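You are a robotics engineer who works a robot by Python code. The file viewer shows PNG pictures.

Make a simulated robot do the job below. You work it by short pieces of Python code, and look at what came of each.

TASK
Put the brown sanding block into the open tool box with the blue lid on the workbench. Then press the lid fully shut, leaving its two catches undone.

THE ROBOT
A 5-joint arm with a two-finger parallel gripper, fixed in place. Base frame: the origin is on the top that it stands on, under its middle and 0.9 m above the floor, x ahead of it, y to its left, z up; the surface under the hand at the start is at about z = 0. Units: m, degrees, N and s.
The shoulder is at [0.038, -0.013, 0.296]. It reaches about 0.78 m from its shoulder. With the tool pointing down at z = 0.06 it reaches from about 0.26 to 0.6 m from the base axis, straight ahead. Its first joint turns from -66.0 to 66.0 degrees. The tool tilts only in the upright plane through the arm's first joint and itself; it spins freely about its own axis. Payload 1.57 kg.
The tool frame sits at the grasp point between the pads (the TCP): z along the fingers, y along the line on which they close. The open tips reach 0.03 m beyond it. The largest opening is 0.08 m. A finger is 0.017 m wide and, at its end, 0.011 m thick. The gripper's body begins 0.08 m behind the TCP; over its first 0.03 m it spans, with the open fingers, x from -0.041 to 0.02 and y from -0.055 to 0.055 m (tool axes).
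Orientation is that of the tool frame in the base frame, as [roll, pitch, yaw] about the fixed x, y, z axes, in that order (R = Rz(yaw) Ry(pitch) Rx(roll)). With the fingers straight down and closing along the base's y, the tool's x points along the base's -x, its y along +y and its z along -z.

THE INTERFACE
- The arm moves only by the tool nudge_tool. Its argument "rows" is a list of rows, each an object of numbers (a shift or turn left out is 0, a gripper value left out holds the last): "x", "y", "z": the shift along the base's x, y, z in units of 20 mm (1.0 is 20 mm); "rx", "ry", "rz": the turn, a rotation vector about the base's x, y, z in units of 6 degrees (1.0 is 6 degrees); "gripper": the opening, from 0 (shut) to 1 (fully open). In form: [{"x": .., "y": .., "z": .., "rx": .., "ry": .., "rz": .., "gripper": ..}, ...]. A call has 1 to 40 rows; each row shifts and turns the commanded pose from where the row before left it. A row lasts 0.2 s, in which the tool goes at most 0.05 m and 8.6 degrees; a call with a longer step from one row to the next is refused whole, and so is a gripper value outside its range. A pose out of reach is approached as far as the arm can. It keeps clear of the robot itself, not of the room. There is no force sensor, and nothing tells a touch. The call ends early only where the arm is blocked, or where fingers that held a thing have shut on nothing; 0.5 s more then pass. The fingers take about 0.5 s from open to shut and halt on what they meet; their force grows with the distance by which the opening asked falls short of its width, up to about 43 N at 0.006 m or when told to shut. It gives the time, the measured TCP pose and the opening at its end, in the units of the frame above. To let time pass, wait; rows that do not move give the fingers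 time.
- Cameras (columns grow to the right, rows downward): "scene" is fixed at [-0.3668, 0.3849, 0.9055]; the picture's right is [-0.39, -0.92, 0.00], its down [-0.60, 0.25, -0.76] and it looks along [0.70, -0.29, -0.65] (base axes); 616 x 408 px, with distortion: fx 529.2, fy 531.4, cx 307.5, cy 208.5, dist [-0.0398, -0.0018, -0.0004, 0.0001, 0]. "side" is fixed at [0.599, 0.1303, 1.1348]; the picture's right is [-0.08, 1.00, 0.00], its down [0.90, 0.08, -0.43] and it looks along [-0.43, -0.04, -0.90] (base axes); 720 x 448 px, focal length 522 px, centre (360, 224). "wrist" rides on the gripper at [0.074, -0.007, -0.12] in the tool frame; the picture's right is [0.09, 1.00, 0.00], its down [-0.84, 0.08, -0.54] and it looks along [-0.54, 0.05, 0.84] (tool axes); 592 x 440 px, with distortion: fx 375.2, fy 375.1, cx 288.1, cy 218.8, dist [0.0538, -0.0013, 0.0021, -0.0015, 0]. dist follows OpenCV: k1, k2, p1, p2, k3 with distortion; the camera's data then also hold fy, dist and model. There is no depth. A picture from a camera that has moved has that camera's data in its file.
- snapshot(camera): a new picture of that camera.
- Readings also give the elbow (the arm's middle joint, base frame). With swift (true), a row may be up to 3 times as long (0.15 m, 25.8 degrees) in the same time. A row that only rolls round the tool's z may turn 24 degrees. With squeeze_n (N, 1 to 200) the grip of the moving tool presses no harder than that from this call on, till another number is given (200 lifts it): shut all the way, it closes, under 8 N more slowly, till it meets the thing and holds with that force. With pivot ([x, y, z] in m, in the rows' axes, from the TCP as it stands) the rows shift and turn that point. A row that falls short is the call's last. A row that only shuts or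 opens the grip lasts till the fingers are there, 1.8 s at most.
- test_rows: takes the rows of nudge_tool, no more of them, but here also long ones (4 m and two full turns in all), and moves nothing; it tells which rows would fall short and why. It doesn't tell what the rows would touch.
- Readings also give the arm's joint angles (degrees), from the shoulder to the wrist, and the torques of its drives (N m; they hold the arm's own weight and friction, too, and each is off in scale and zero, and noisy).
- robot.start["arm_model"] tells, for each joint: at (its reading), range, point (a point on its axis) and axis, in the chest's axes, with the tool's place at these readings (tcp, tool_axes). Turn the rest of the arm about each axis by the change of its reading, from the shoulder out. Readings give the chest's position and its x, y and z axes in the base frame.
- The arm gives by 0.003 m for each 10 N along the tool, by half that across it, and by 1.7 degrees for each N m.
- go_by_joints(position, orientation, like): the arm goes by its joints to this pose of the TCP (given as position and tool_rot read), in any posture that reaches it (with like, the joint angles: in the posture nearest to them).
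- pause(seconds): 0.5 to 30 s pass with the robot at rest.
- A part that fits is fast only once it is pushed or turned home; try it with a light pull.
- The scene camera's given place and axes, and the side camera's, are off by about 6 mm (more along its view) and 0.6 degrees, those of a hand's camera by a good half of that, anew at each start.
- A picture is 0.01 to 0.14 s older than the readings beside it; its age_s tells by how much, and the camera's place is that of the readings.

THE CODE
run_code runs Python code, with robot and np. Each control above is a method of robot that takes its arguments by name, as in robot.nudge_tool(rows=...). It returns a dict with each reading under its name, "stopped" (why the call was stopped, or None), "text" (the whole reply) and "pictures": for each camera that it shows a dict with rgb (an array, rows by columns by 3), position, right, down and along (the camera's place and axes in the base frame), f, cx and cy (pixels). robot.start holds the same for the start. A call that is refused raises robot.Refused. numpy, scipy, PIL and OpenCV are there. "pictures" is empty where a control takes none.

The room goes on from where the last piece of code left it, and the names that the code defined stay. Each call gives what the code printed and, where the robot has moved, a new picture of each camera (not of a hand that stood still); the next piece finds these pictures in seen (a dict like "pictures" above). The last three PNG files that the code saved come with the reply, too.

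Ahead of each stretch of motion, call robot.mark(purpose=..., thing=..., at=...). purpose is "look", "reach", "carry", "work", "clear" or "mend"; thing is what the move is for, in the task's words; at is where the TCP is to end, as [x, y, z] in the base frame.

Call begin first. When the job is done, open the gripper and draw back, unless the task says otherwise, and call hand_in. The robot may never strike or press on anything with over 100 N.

Request:
begin()

```text
The code runs in /workdir/runs/start0.
time_s: 0.0
position: [0.3227, -0.1098, 0.4603]
tool_rot: [179.9, 0.1, -180.0]
opening: 0.08
joint angles: [19.0, -0.1, 0.0, 70.9, 0.0, 109.2, -19.0]
joint torques: [-0.35, -3.99, -0.34, -3.51, 0.08, 0.02, -0.02]
elbow: [0.0621, -0.0212, 0.5576]
chest position: [0.0, -0.0001, 0.2954]
chest axes: [[1.0, 0.0, 0.0], [0.0, 1.0, 0.0], [0.0, 0.0, 1.0]]
at 0 s; pictures: scene, wrist, side
```

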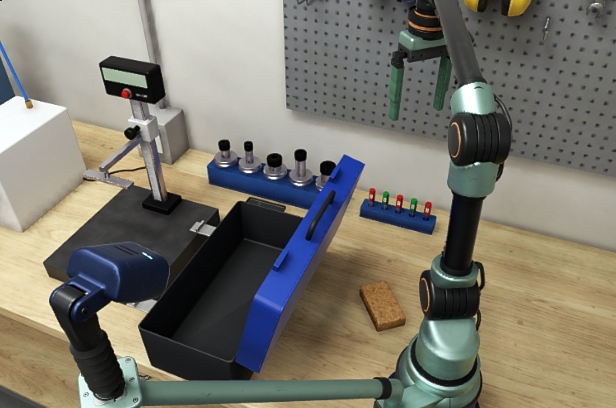

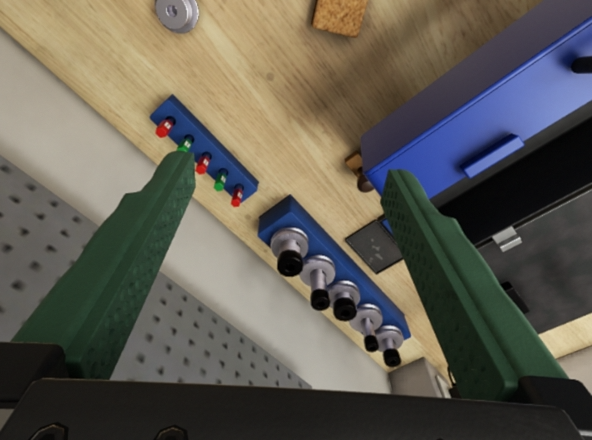

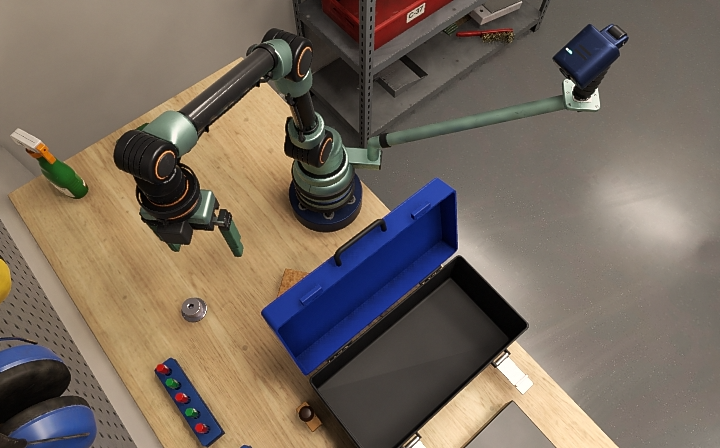

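```python
import cv2, json
from PIL import Image
S=robot.start
print({k:v for k,v in S.items() if k not in('pictures',)})
for c,p in S['pictures'].items():
    print(c,{k:v for k,v in p.items() if k!='rgb'})
    im=Image.fromarray(p['rgb']); im.resize((im.width*2,im.height*2),Image.LANCZOS).save(f'{c}0.png')
print([m for m in dir(robot) if not m.startswith('_')])
```

```text
{'stopped': None, 'text': 'time_s: 0.0\nposition: [0.3227, -0.1098, 0.4603]\ntool_rot: [179.9, 0.1, -180.0]\nopening: 0.08\njoint angles: [19.0, -0.1, 0.0, 70.9, 0.0, 109.2, -19.0]\njoint torques: [-0.35, -3.99, -0.34, -3.51, 0.08, 0.02, -0.02]\nelbow: [0.0621, -0.0212, 0.5576]\nchest position: [0.0, -0.0001, 0.2954]\nchest axes: [[1.0, 0.0, 0.0], [0.0, 1.0, 0.0], [0.0, 0.0, 1.0]]', 'time_s': 0.0, 'position': [0.3227, -0.1098, 0.4603], 'tool_rot': [179.9, 0.1, -180.0], 'opening': 0.08, 'joint angles': [19.0, -0.1, 0.0, 70.9, 0.0, 109.2, -19.0], 'joint torques': [-0.35, -3.99, -0.34, -3.51, 0.08, 0.02, -0.02], 'elbow': [0.0621, -0.0212, 0.5576], 'chest position': [0.0, -0.0001, 0.2954], 'chest axes': [[1.0, 0.0, 0.0], [0.0, 1.0, 0.0], [0.0, 0.0, 1.0]], 'arm_model': {'at': [19.0, -0.06, 0.0, 70.87, -0.01, 109.17, -18.97], 'range': [[-64.0, 64.0], [-84.0, 118.0], [0.0, 0.0], [2.0, 147.0], [0.0, 0.0], [-107.0, 124.0], [-172.0, 172.0]], 'point': [[0.0, 0.0, -0.106], [0.0378, -0.013, 0.0], [0.0377, -0.013, 0.0773], [0.0601, -0.0207, 0.2576], [0.1391, -0.0479, 0.312], [0.3227, -0.1111, 0.3796], [0.3228, -0.1111, 0.3196]], 'axis': [[0.0, 0.0, -1.0], [0.3255, 0.9455, 0.0], [0.0, 0.0, 0.0], [0.3255, 0.9455, 0.0], [0.0, 0.0, 0.0], [0.3255, 0.9455, 0.0], [0.0003, -0.0001, -1.0]], 'slides': [False, False, False, False, False, False, False], 'tcp': [0.3228, -0.1111, 0.1646], 'tool_axes': [[-1.0, 0.0005, -0.0003],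 [0.0005, 1.0, -0.0001], [0.0003, -0.0001, -1.0]]}}
scene {'position': array([-0.3668,  0.3849,  0.9055]), 'right': array([-0.3859, -0.9225,  0.    ]), 'down': array([-0.5962,  0.2494, -0.7632]), 'along': array([ 0.704 , -0.2945, -0.6462]), 'f': 529.2, 'cx': 307.5, 'cy': 208.5, 'fy': 531.4, 'dist': array([-0.0398, -0.0018, -0.0004,  0.0001,  0.    ]), 'model': 'radial', 'age_s': 0.067}
wrist {'position': array([ 0.2485, -0.1183,  0.5819]), 'right': array([-9.180e-02,  9.958e-01,  8.000e-04]), 'down': array([0.8364, 0.0767, 0.5428]), 'along': array([ 0.5405,  0.0506, -0.8398]), 'f': 375.2, 'cx': 288.1, 'cy': 218.8, 'fy': 375.1, 'dist': array([ 0.0538, -0.0013,  0.0021, -0.0015,  0.    ]), 'model': 'radial', 'age_s': 0.088}
side {'position': array([0.599 , 0.1303, 1.1348]), 'right': array([-0.0835,  0.9965,  0.    ]), 'down': array([ 0.8978,  0.0752, -0.434 ]), 'along': array([-0.4325, -0.0362, -0.9009]), 'f': 521.9, 'cx': 360.0, 'cy': 224.0, 'age_s': 0.081}
['Refused', 'start']
at 0 s; pictures: scene0.png, wrist0.png, side0.png
```

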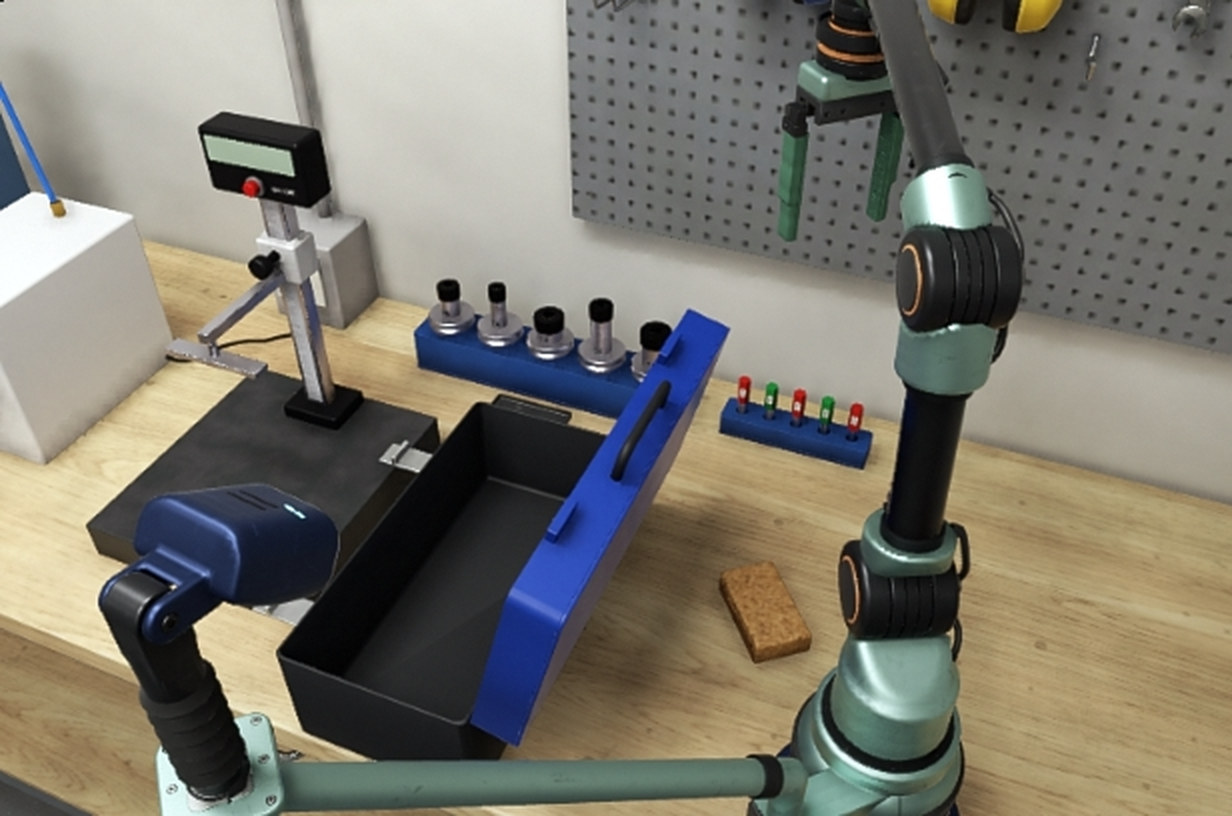

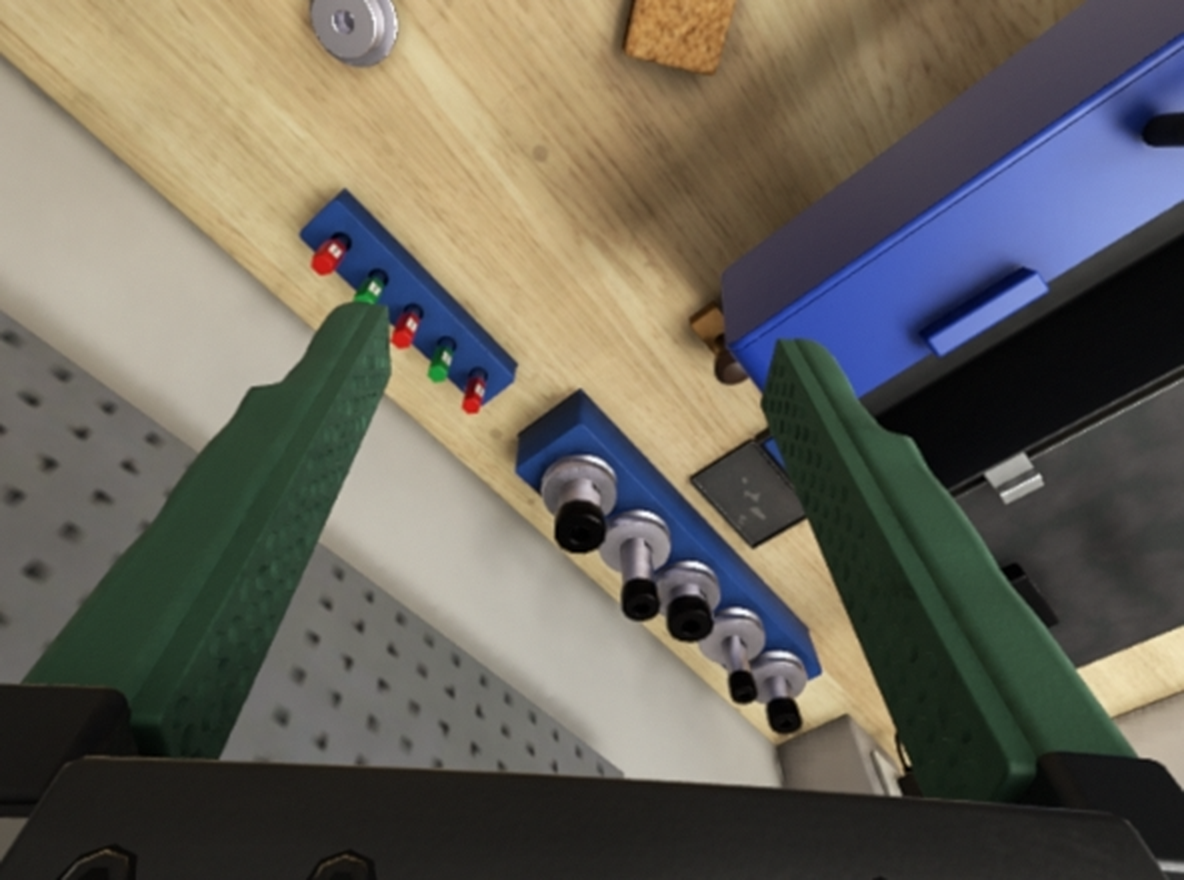

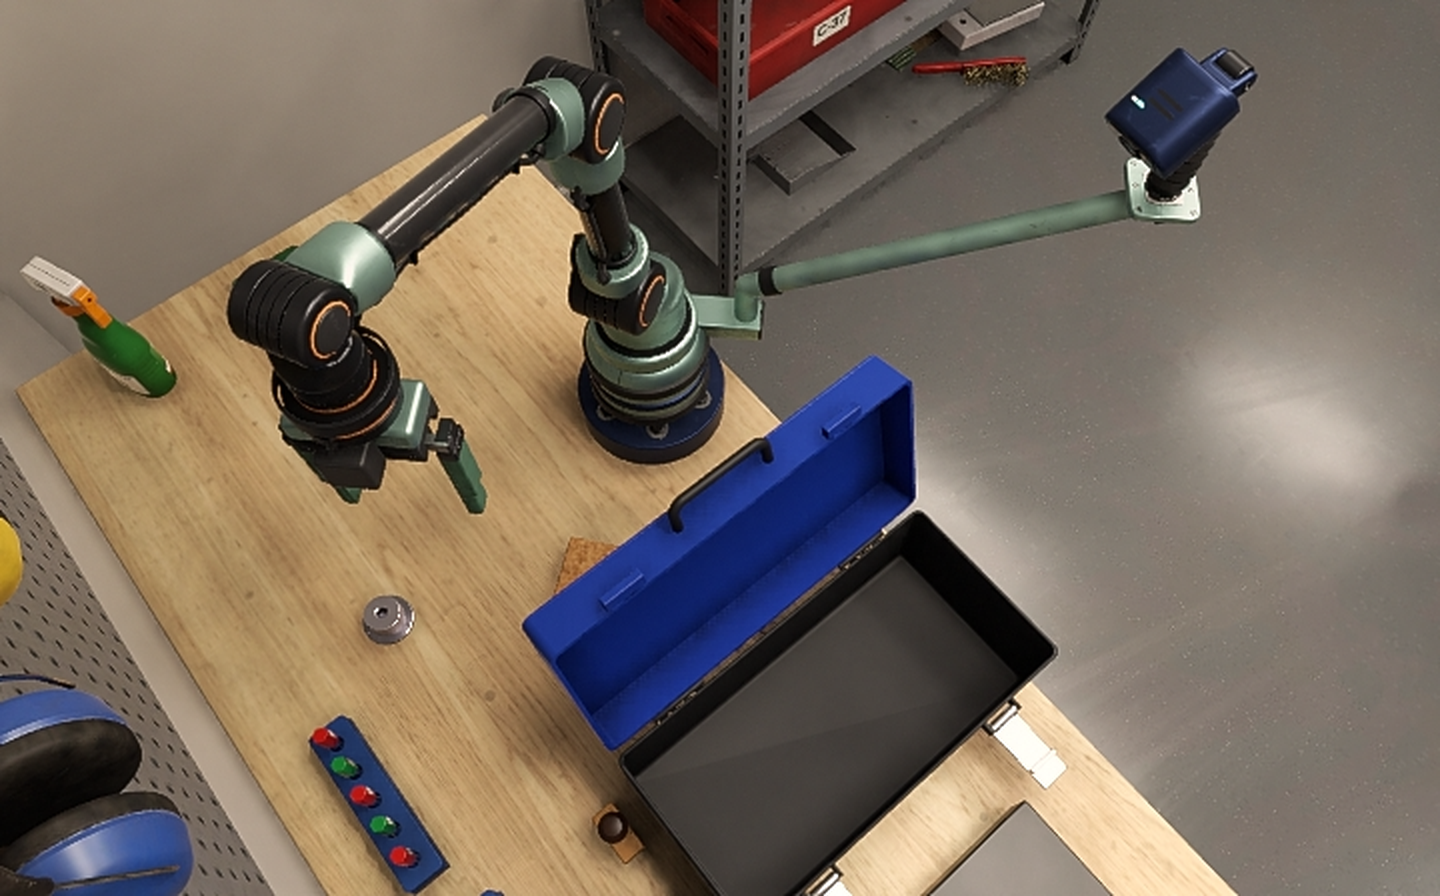

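```python
P0=S['pictures']
def ray(p,u,v):
    f=p['f']; fy=p.get('fy',f)
    if 'dist' in p:
        K=np.array([[f,0,p['cx']],[0,fy,p['cy']],[0,0,1]])
        x,y=cv2.undistortPoints(np.array([[[u,v]]],float),K,np.array(p['dist'],float))[0,0]
    else: x,y=(u-p['cx'])/f,(v-p['cy'])/fy
    d=np.array(p['along'])+x*np.array(p['right'])+y*np.array(p['down'])
    return np.array(p['position']),d/np.linalg.norm(d)
def proj(p,X):
    X=np.atleast_2d(X)-p['position']
    c=np.stack([X@p['right'],X@p['down'],X@p['along']],1)
    f=p['f']; fy=p.get('fy',f)
    K=np.array([[f,0,p['cx']],[0,fy,p['cy']],[0,0,1]])
    return cv2.projectPoints(c,np.zeros(3),np.zeros(3),K,np.array(p.get('dist',np.zeros(5)),float))[0][:,0]
def onz(p,u,v,z=0):
    o,d=ray(p,u,v); return o+d*(z-o[2])/d[2]
def tri(obs):
    A=np.zeros((3,3));b=np.zeros(3);R=[ray(*o) for o in obs]
    for o,d in R:
        M=np.eye(3)-np.outer(d,d);A+=M;b+=M@o
    X=np.linalg.solve(A,b)
    return X,[round(float(np.linalg.norm(np.cross(X-o,d))),4) for o,d in R]
from PIL import ImageDraw
def crop(p,x0,y0,x1,y1,s,name,grid=20,pts=None,gam=1.0):
    a=p['rgb']
    if gam!=1: a=(255*(a/255.)**gam).astype(np.uint8)
    im=Image.fromarray(a).crop((x0,y0,x1,y1)).resize(((x1-x0)*s,(y1-y0)*s),Image.BICUBIC)
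    d=ImageDraw.Draw(im)
    for x in range((x0//grid+1)*grid,x1,grid):
        X=(x-x0+.5)*s; d.line([(X,0),(X,8)],fill='yellow'); d.text((X+2,8),str(x),fill='yellow')
        for y in range((y0//grid+1)*grid,y1,grid):
            Y=(y-y0+.5)*s; d.line([(X-2,Y),(X+2,Y)],fill='cyan');d.line([(X,Y-2),(X,Y+2)],fill='cyan')
    for y in range((y0//grid+1)*grid,y1,grid):
        Y=(y-y0+.5)*s; d.line([(0,Y),(8,Y)],fill='yellow'); d.text((10,Y-4),str(y),fill='yellow')
    if pts is not None:
        for L in pts:
            q=[((u-x0+.5)*s,(v-y0+.5)*s) for u,v in proj(p,np.array(L,float))]
            if len(q)>1: d.line(q,fill='red')
            else: d.ellipse([q[0][0]-3,q[0][1]-3,q[0][0]+3,q[0][1]+3],outline='red')
    im.save(name)
crop(P0['scene'],120,140,420,400,4,'a.png',gam=0.7)
crop(P0['side'],250,165,550,448,4,'b.png',gam=0.7)
crop(P0['scene'],345,265,425,345,12,'c.png',grid=10)
```

```text
at 0 s; pictures: a.png, b.png, c.png
```

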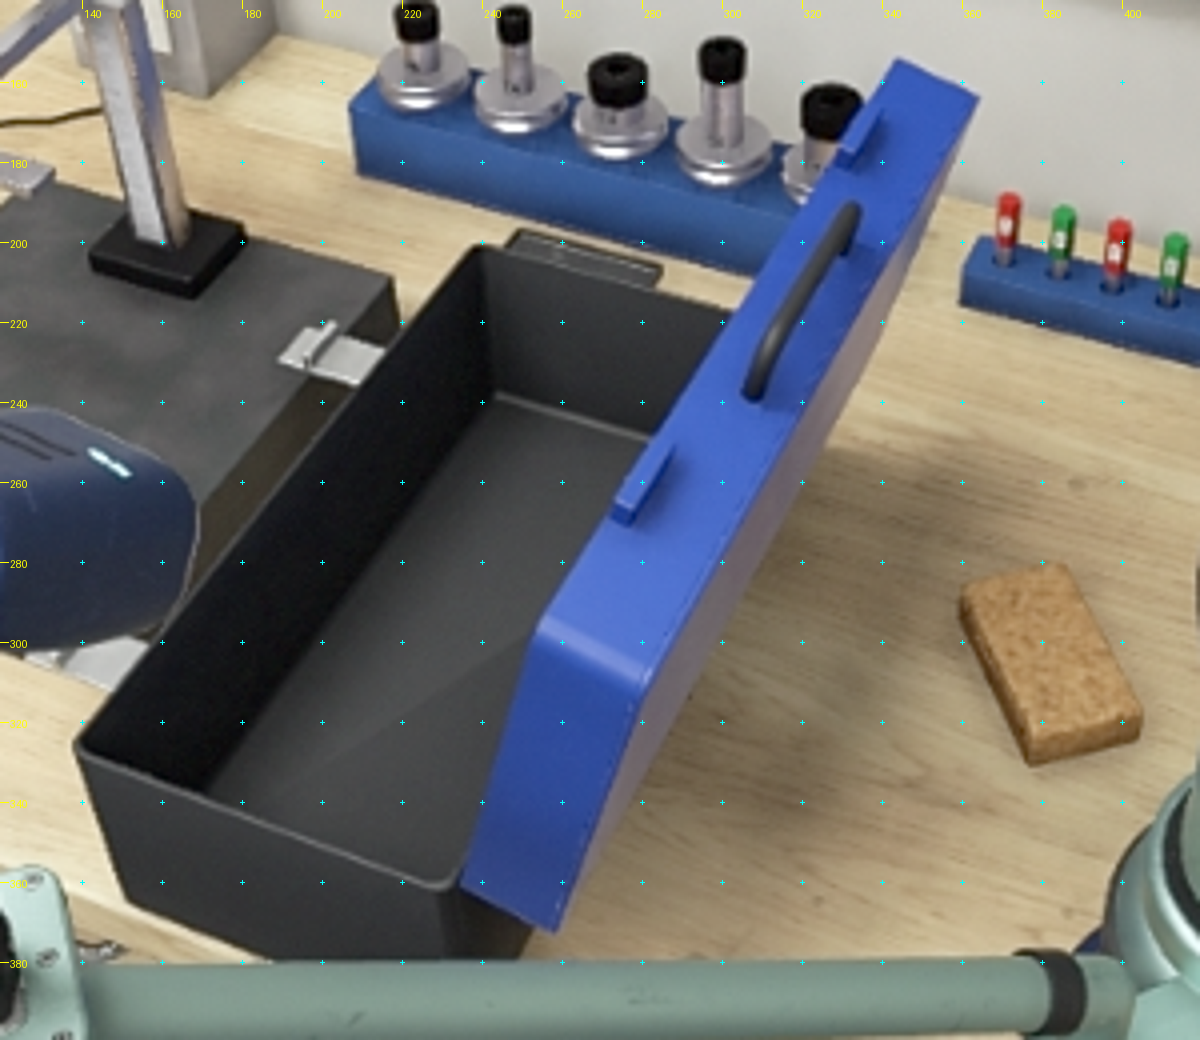

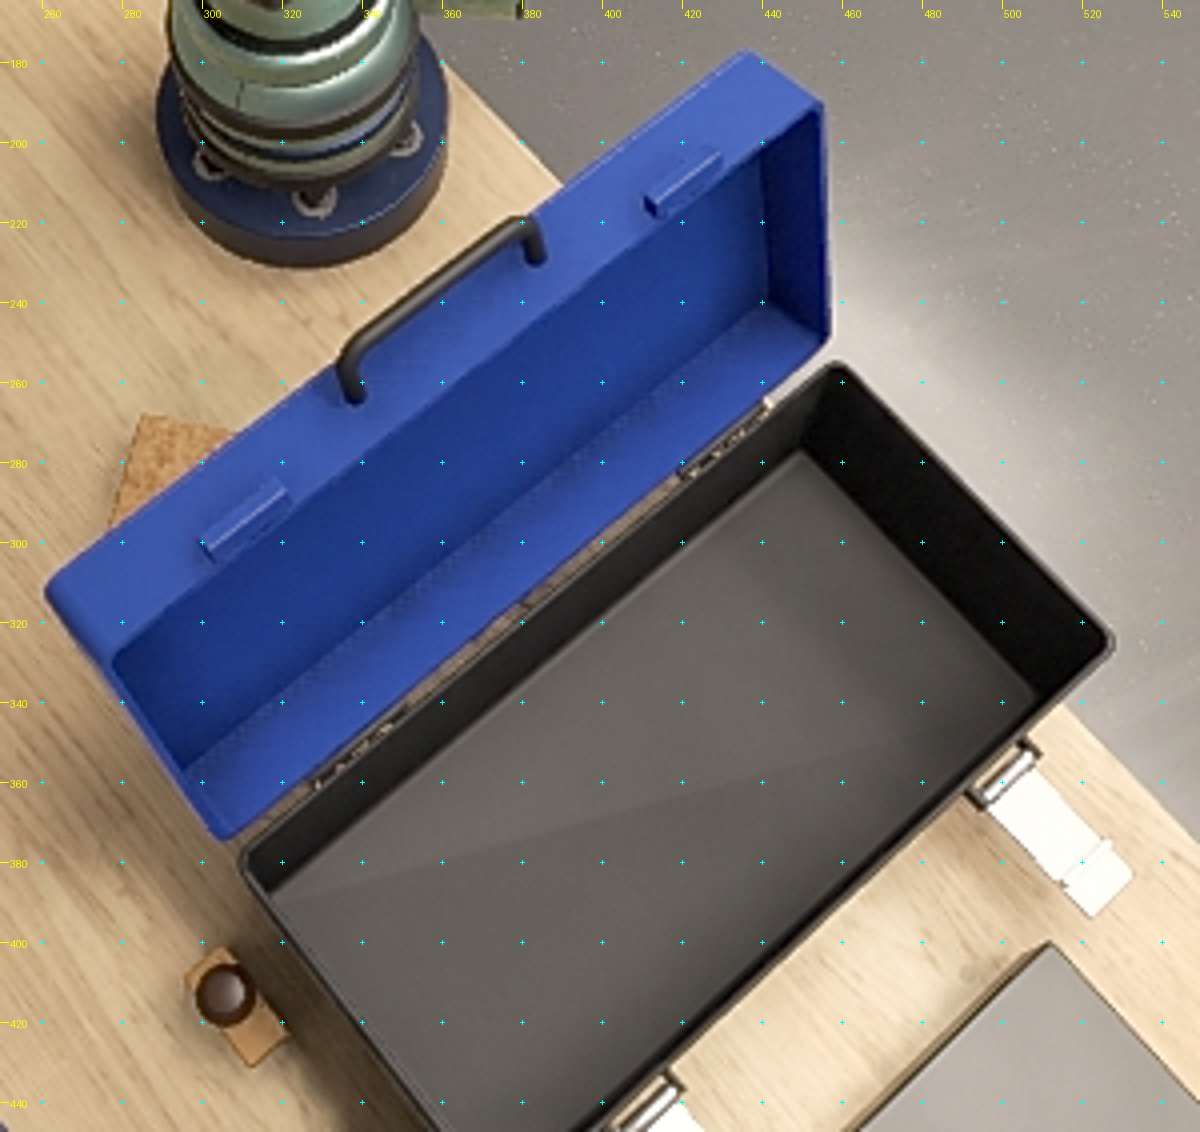

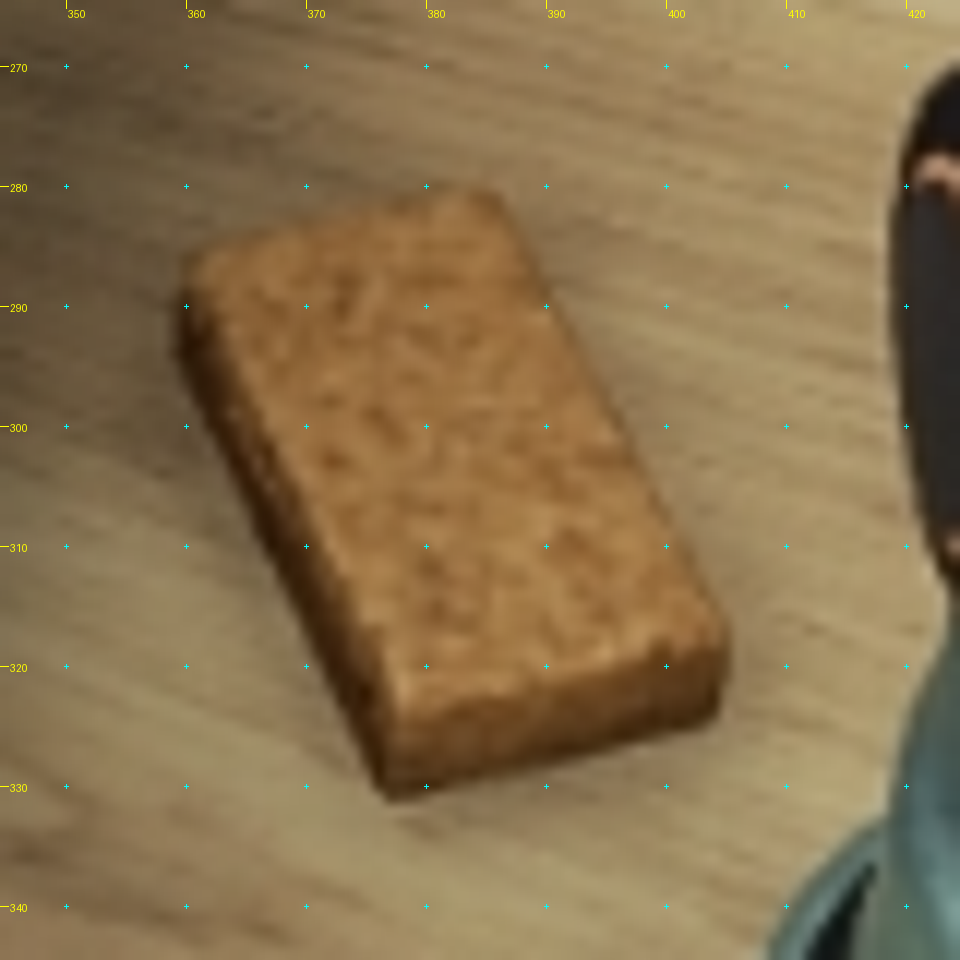

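```python
np.set_printoptions(precision=4,suppress=True)
sc,si,wr=P0['scene'],P0['side'],P0['wrist']
T={
'box near front rim':[(sc,138,325.5),(si,529,325)],
'box near hinge rim':[(sc,230,362),(si,458.5,254)],
'lid near, rim, tip':[(sc,254,295),(si,455,190)],
'lid near, top, tip':[(sc,282,308),(si,436,176)],
'lid near, rim, hinge':[(sc,235,361),(si,457,250)],
'lid far, rim, tip':[(sc,343.5,154),(si,276.5,329)],
'lid far, top, tip':[(sc,364,163.5),(si,260.5,312),(wr,363,173)],
'handle near foot':[(sc,307.5,238),(si,383.5,229)],
'handle far foot':[(sc,331.5,202),(si,338,263.5),(wr,577,65)],
'block far left':[(sc,360,286),(wr,358,36.5)],
'block far right':[(sc,385.5,279.5),(wr,313,26.5)],
'block near right':[(sc,405.5,317.5),(si,285,268)],
'red0':[(sc,372,190),(wr,236,202),(si,201,429)],
'red4':[(sc,428.5,204),(wr,162,131.5),(si,161,369)],
}
for k,v in T.items(): print(k,*tri(v))
for z in (0.02,0.025,0.03):
    B=np.array([onz(sc,*uv,z) for uv in [(360,286),(385.5,279.5),(405.5,317.5),(378,324)]]);print(z,B,B.mean(0),np.linalg.norm(B-np.roll(B,1,0),axis=1))
print(onz(sc,377,331.5),onz(sc,404.5,324.5),onz(sc,359,294))
crop(wr,290,0,400,60,10,'c.png',grid=10)
```

```text
box near front rim [0.3044 0.4408 0.1194] [0.0002, 0.0002]
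box near hinge rim [0.1647 0.3041 0.1198] [0.0026, 0.0026]
lid near, rim, tip [0.1254 0.2621 0.3181] [0.0005, 0.0005]
lid near, top, tip [0.0941 0.2298 0.3094] [0.0017, 0.0017]
lid near, rim, hinge [0.1587 0.298  0.1273] [0.0009, 0.0009]
lid far, rim, tip [ 0.4021 -0.0167  0.3146] [0.0029, 0.0029]
lid far, top, tip [ 0.3744 -0.0472  0.3046] [0.0036, 0.0045, 0.0032]
handle near foot [0.211  0.1409 0.3121] [0.0022, 0.0022]
handle far foot [0.2815 0.0694 0.3152] [0.0036, 0.0028, 0.0045]
block far left [ 0.3081 -0.0202  0.0245] [0.0026, 0.0026]
block far right [ 0.3021 -0.0812  0.025 ] [0.002, 0.002]
block near right [ 0.1917 -0.0723  0.0247] [0.0025, 0.0025]
red0 [ 0.5463 -0.1738  0.0753] [0.0035, 0.0046, 0.0028]
red4 [ 0.4438 -0.2775  0.0736] [0.0025, 0.0041, 0.0032]
0.02 [[ 0.3094 -0.0238  0.02  ]
 [ 0.3044 -0.0852  0.02  ]
 [ 0.195  -0.0721  0.02  ]
 [ 0.2026 -0.0111  0.02  ]] [ 0.2528 -0.0481  0.02  ] [0.1076 0.0616 0.1102 0.0615]
0.025 [[ 0.3056 -0.0215  0.025 ]
 [ 0.3006 -0.0826  0.025 ]
 [ 0.1918 -0.0695  0.025 ]
 [ 0.1994 -0.0088  0.025 ]] [ 0.2493 -0.0456  0.025 ] [0.107  0.0613 0.1096 0.0611]
0.03 [[ 0.3018 -0.0192  0.03  ]
 [ 0.2968 -0.0799  0.03  ]
 [ 0.1886 -0.0669  0.03  ]
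 [ 0.1962 -0.0066  0.03  ]] [ 0.2458 -0.0432  0.03  ] [0.1064 0.0609 0.1089 0.0608]
[ 0.1993 -0.0089 -0.    ] [ 0.1925 -0.071  -0.    ] [ 0.3046 -0.0203  0.    ]
at 0 s; pictures: c.png
```

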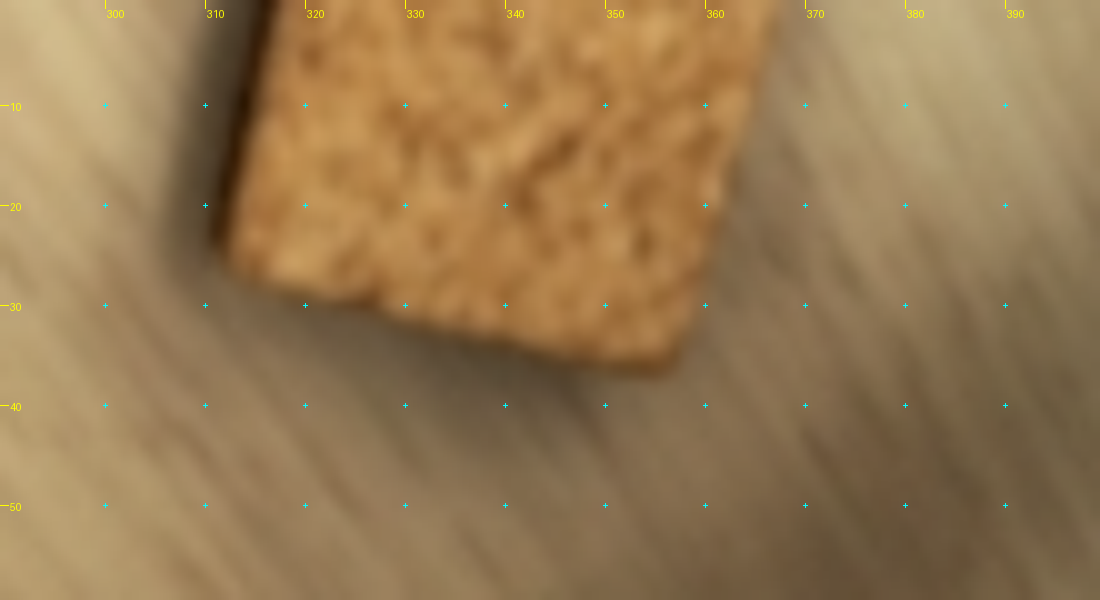

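```python
from scipy.interpolate import CubicSpline, PchipInterpolator
from scipy.spatial.transform import Rotation as Rot
p0=np.array(S['position'])
def row(d,rz=0,g=None):
    r={'x':float(d[0]/.02),'y':float(d[1]/.02),'z':float(d[2]/.02),'rz':float(rz/6)}
    if g is not None: r['gripper']=float(g)
    return r
for x in (0.25,0.255,0.26,0.265):
    W=np.array([p0,[0.27,-0.085,0.2],[x,-0.048,0.09],[x,-0.048,0.035]])
    r=robot.test_rows(rows=[row(d,rz) for d,rz in zip(np.diff(W,axis=0),[-6.8,0,0])])
    print(x,r['text'])
crop(sc,290,175,350,250,12,'a.png',grid=10,gam=0.7)
crop(si,320,205,400,275,12,'b.png',grid=10,gam=0.7)
crop(sc,375,0,475,130,8,'c.png',grid=10,gam=0.7)
```

```text
0.25 every row is in reach
0.255 every row is in reach
0.26 every row is in reach
0.265 every row is in reach
at 0 s; pictures: scene, wrist, side, a.png, b.png, c.png
```

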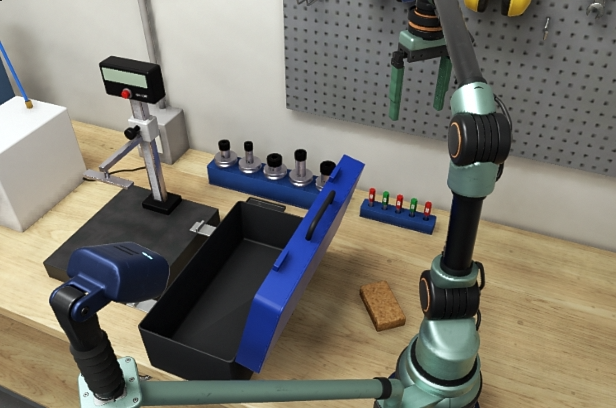

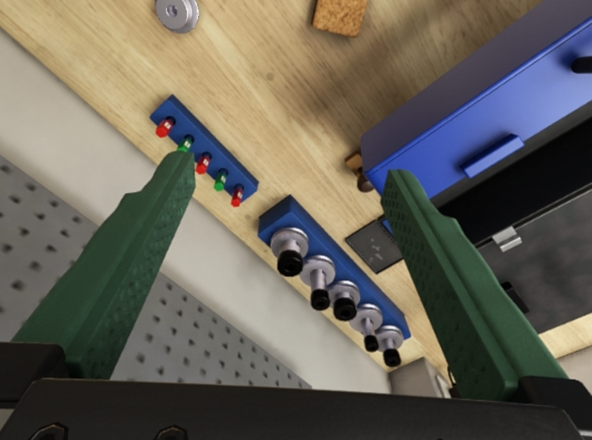

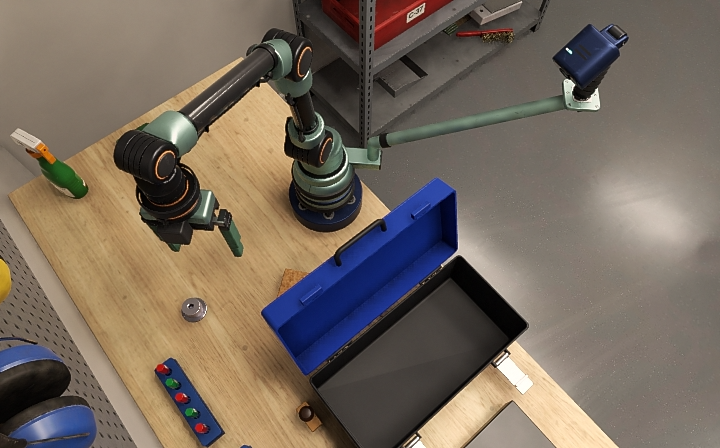

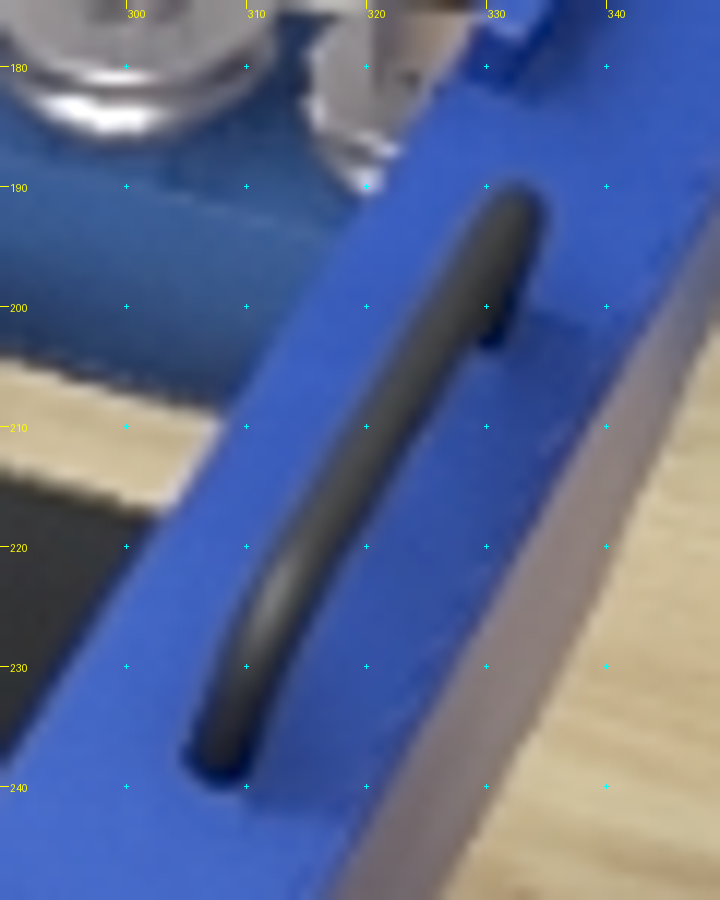

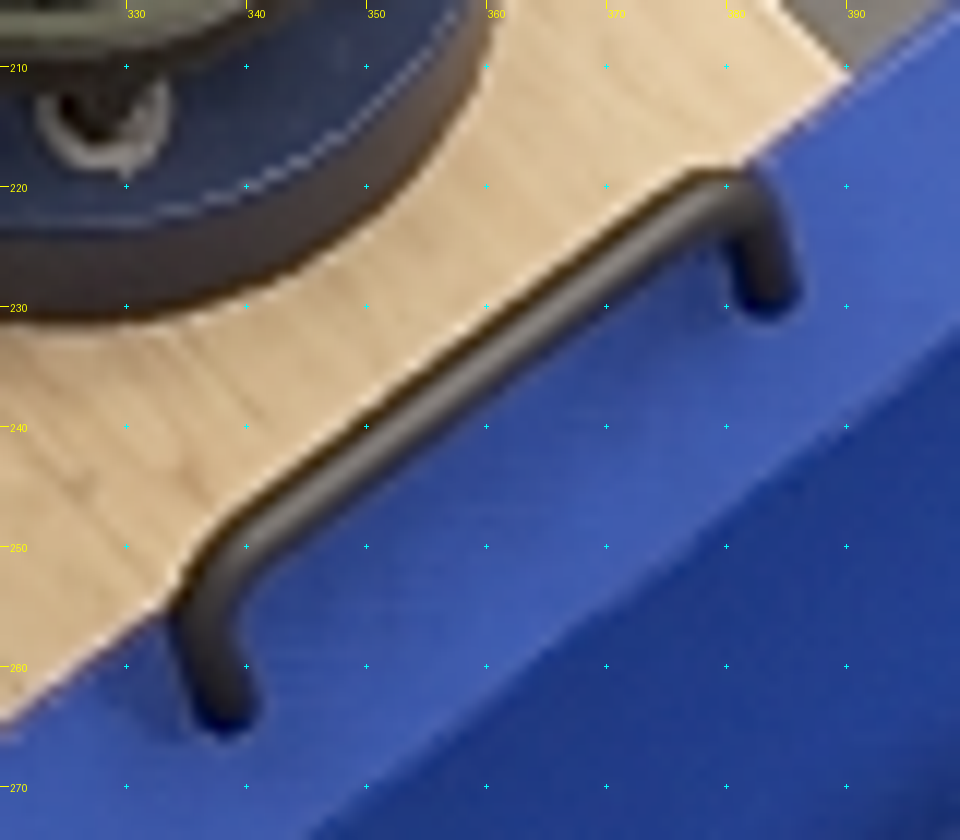

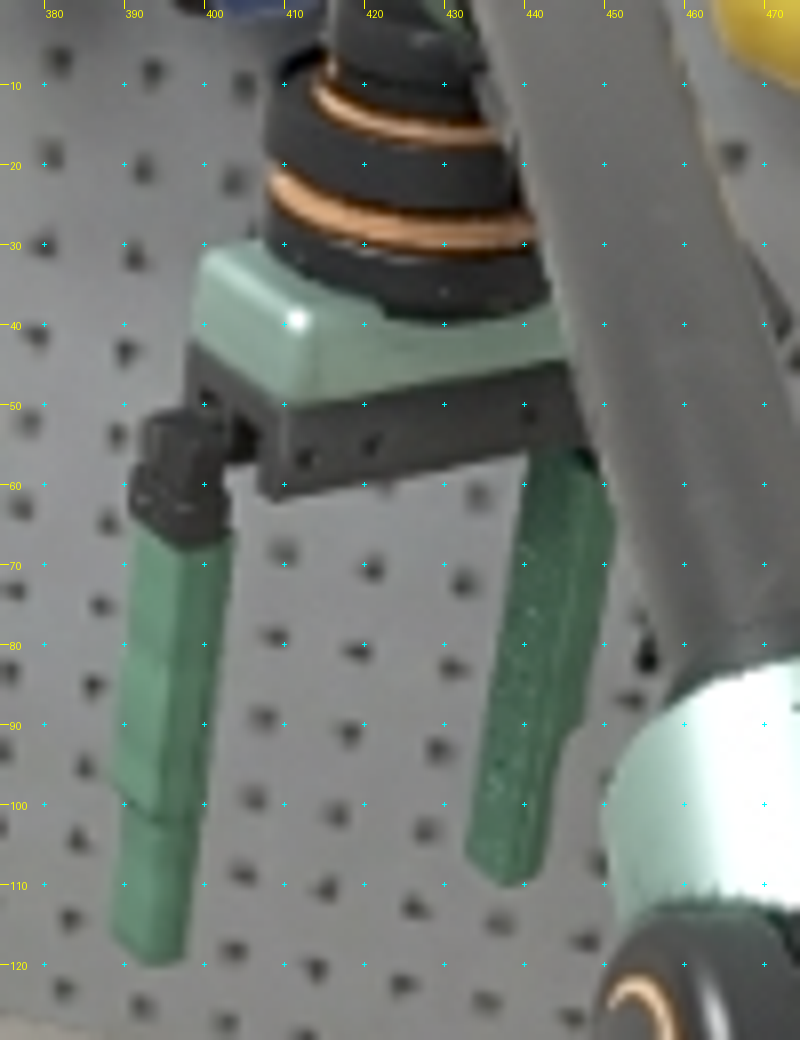

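```python
cur={'p':p0.copy(),'yaw':0.0}
LOG=[]
def path(way,yaw=None,v=0.18,n=None,yspan=(0,1)):
    W=np.vstack([cur['p']]+[np.array(w,float) for w in way])
    s=np.r_[0,np.cumsum(np.linalg.norm(np.diff(W,axis=0),axis=1))]
    f=PchipInterpolator(s,W)
    D=f(np.linspace(0,s[-1],400)); sd=np.r_[0,np.cumsum(np.linalg.norm(np.diff(D,axis=0),axis=1))]
    if n is None: n=int(np.ceil(sd[-1]/(v*.2)))+2
    sp=np.minimum(1,np.minimum(np.arange(1,n+1),np.arange(n,0,-1))/3.0)
    t=np.r_[0,np.cumsum(sp)]/sp.sum()
    Pp=np.stack([np.interp(t*sd[-1],sd,D[:,i]) for i in range(3)],1)
    y1=cur['yaw'] if yaw is None else yaw
    Y=cur['yaw']+(y1-cur['yaw'])*np.clip((t-yspan[0])/(yspan[1]-yspan[0]),0,1)
    return Pp,Y
def mkrows(Pp,Y,G=None):
    return [row(Pp[i+1]-Pp[i],Y[i+1]-Y[i],None if G is None else G[i]) for i in range(len(Pp)-1)]
def run(Pp,Y,G=None,**k):
    r=robot.nudge_tool(rows=mkrows(Pp,Y,G),**k)
    cur['p']=Pp[-1].copy();cur['yaw']=Y[-1]
    print('aim',Pp[-1],Y[-1],'stopped',r['stopped']);print(r['text']);LOG.append(r)
    return r
robot.mark(purpose='reach',thing='brown sanding block',at=[0.251,-0.048,0.035])
Pp,Y=path([[0.275,-0.095,0.25],[0.252,-0.048,0.095]],yaw=-6.8)
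print(Pp, (Pp[:,0]+Pp[:,1])/2**.5)
print(robot.test_rows(rows=mkrows(Pp,Y))['text'])
r=run(Pp,Y)
```

```text
[[ 0.3227 -0.1098  0.4603]
 [ 0.3197 -0.1097  0.4492]
 [ 0.3139 -0.1093  0.4269]
 [ 0.3055 -0.108   0.3933]
 [ 0.2975 -0.1059  0.3598]
 [ 0.29   -0.1031  0.3261]
 [ 0.283  -0.0998  0.2924]
 [ 0.2765 -0.096   0.2586]
 [ 0.2707 -0.091   0.2249]
 [ 0.2652 -0.083   0.1917]
 [ 0.2603 -0.0726  0.1591]
 [ 0.2559 -0.0608  0.1269]
 [ 0.2532 -0.0523  0.1056]
 [ 0.252  -0.048   0.095 ]] [0.1505 0.1485 0.1446 0.1396 0.1355 0.1321 0.1295 0.1277 0.127  0.1289
 0.1327 0.138  0.1421 0.1442]
every row is in reach
aim [ 0.252 -0.048  0.095] -6.8 stopped None
time_s: 3.0
position: [0.2524, -0.0486, 0.0952]
tool_rot: [180.0, 0.1, 173.1]
opening: 0.08
joint angles: [11.0, 2.7, 0.0, 145.2, 0.0, 32.0, -4.1]
joint torques: [-0.48, -3.32, -0.35, -2.33, 0.05, 0.03, -0.01]
elbow: [0.0764, -0.0168, 0.555]
joints allow a turn about the tool's z of: [170.0, -160.0]
chest position: [0.0, -0.0001, 0.2954]
chest axes: [[1.0, 0.0, 0.0], [0.0, 1.0, 0.0], [0.0, 0.0, 1.0]]
at 3 s; pictures: scene, wrist, side
```

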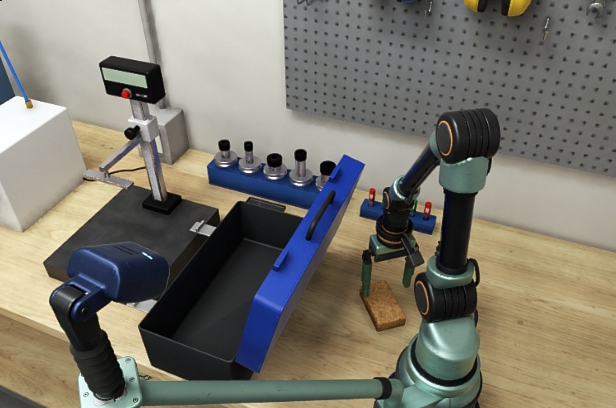

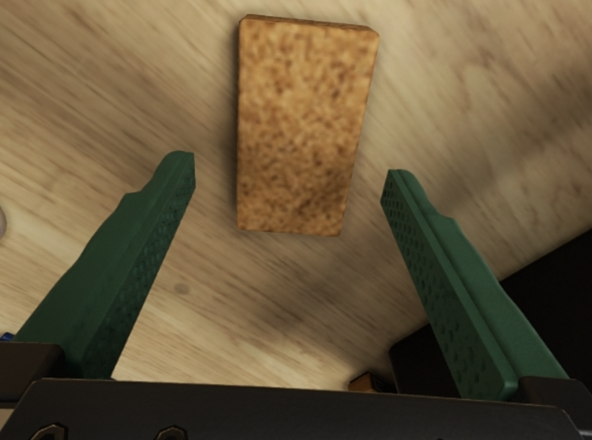

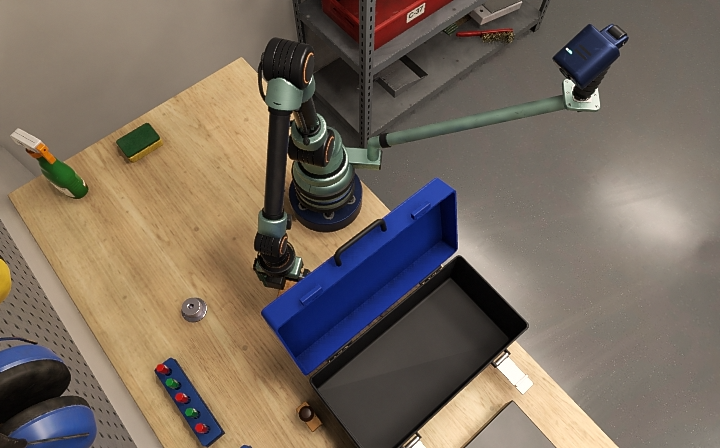

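```python
P1=dict(seen); w1=P1['wrist']; R1=r
B=np.array([onz(w1,*uv,0.025) for uv in [(239,18),(379.5,32),(339,237),(237,229)]]);print(B,B.mean(0),np.linalg.norm(B-np.roll(B,1,0),axis=1))
d=(B[2]+B[3]-B[0]-B[1]);print(np.degrees(np.arctan2(d[1],d[0])))
print(tri([(w1,339,237),(wr,358,37.5)]),tri([(w1,237,229),(wr,311.5,27)]))
def fing(r):
    R=Rot.from_euler('xyz',r['tool_rot'],degrees=True).as_matrix();p=np.array(r['position']);h=r['opening']/2
    L=[]
    for s in(1,-1):
        L.append([p+R@np.array(q) for q in [(.0085,s*h,-.05),(.0085,s*h,.03),(-.0085,s*h,.03),(-.0085,s*h,-.05)]])
        L.append([p+R@np.array(q) for q in [(.0085,s*h,.03),(.0085,s*(h+.011),.03),(-.0085,s*(h+.011),.03),(-.0085,s*h,.03)]])
    return L
crop(w1,100,0,480,300,3,'a.png',pts=fing(r))
crop(P1['scene'],345,215,435,345,8,'b.png',pts=fing(r),grid=10)
crop(si,130,170,260,270,8,'c.png',pts=fing(S),grid=10)
```

```text
[[ 0.1938 -0.0692  0.025 ]
 [ 0.2012 -0.0064  0.025 ]
 [ 0.3149 -0.0193  0.025 ]
 [ 0.307  -0.082   0.025 ]] [ 0.2542 -0.0442  0.025 ] [0.1139 0.0632 0.1144 0.0632]
-6.452385107271001
(array([ 0.3103, -0.0198,  0.0315]), [0.0005, 0.0005]) (array([ 0.304 , -0.0815,  0.0293]), [0.0003, 0.0003])
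at 3 s; pictures: a.png, b.png, c.png
```

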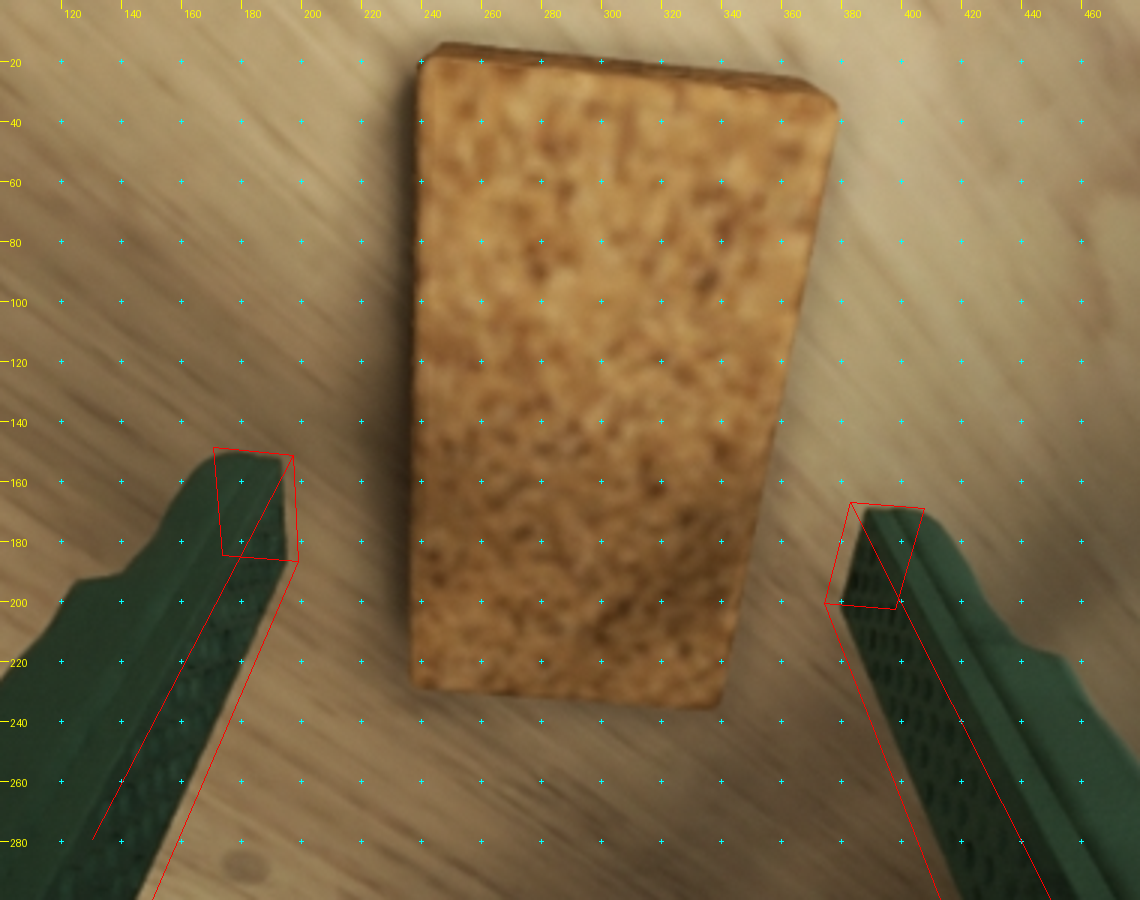

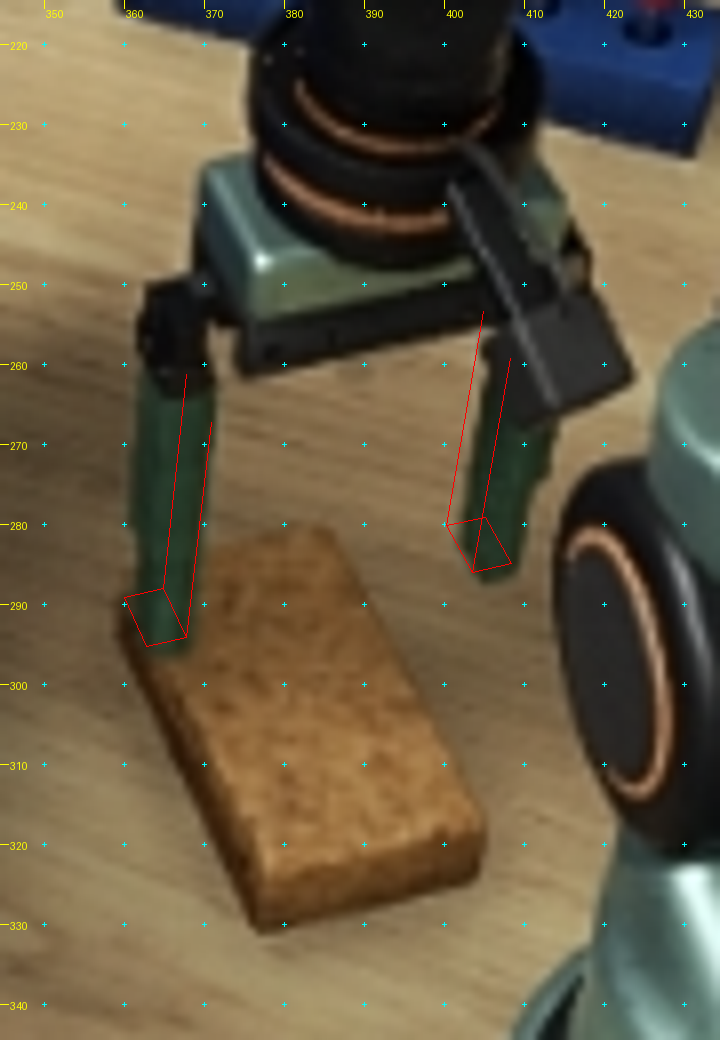

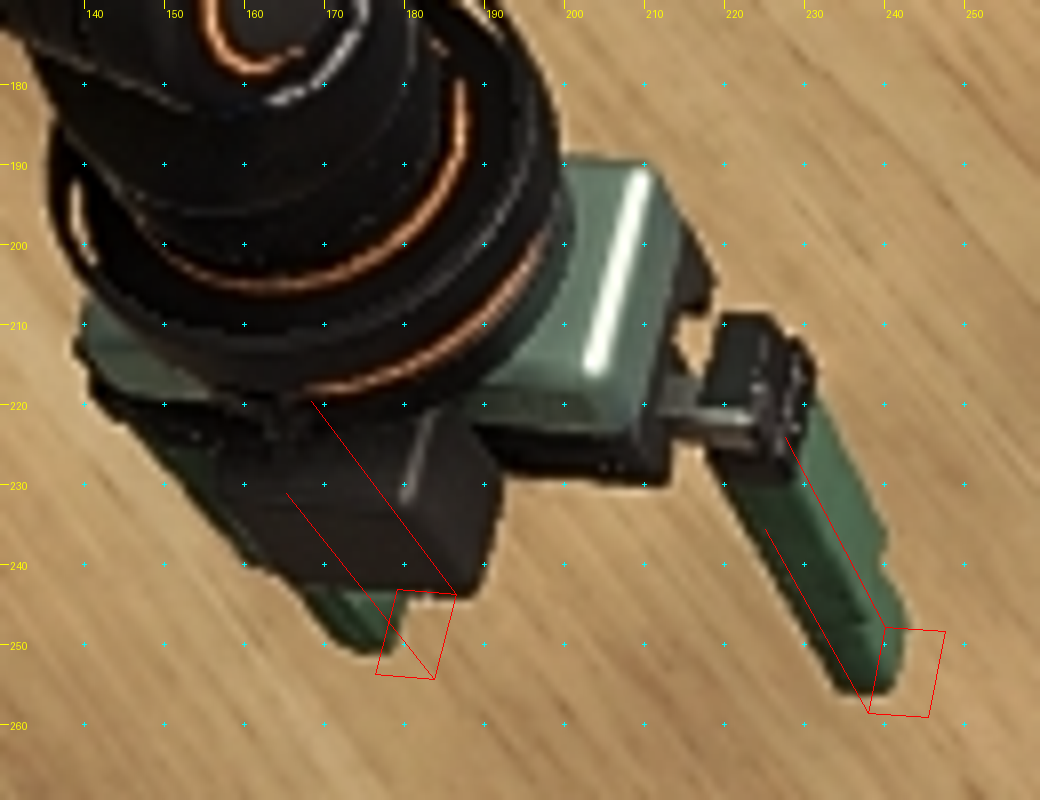

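```python
robot.mark(purpose='reach',thing='brown sanding block',at=[0.253,-0.0445,0.036])
Pp,Y=path([[0.2527,-0.0445,0.065],[0.2528,-0.0441,0.036]],yaw=-6.5,n=5)
Pp=np.vstack([Pp,Pp[-1],Pp[-1]]);Y=np.r_[Y,Y[-1],Y[-1]]
r=run(Pp,Y,G=[1]*6+[0],squeeze_n=22)
```

```text
aim [ 0.2528 -0.0441  0.036 ] -6.5 stopped None
time_s: 5.7
position: [0.2541, -0.0443, 0.0369]
tool_rot: [-179.9, 0.1, 173.6]
opening: 0.0611
joint angles: [9.9, 18.5, 0.0, 144.1, 0.0, 17.3, -3.5]
joint torques: [-0.22, -3.65, -0.25, -1.49, 0.05, 0.01, -0.01]
elbow: [0.1408, -0.0273, 0.5352]
joints allow a turn about the tool's z of: [170.0, -160.0]
chest position: [0.0, -0.0001, 0.2954]
chest axes: [[1.0, 0.0, 0.0], [0.0, 1.0, 0.0], [0.0, 0.0, 1.0]]
at 6 s; pictures: scene, wrist, side
```

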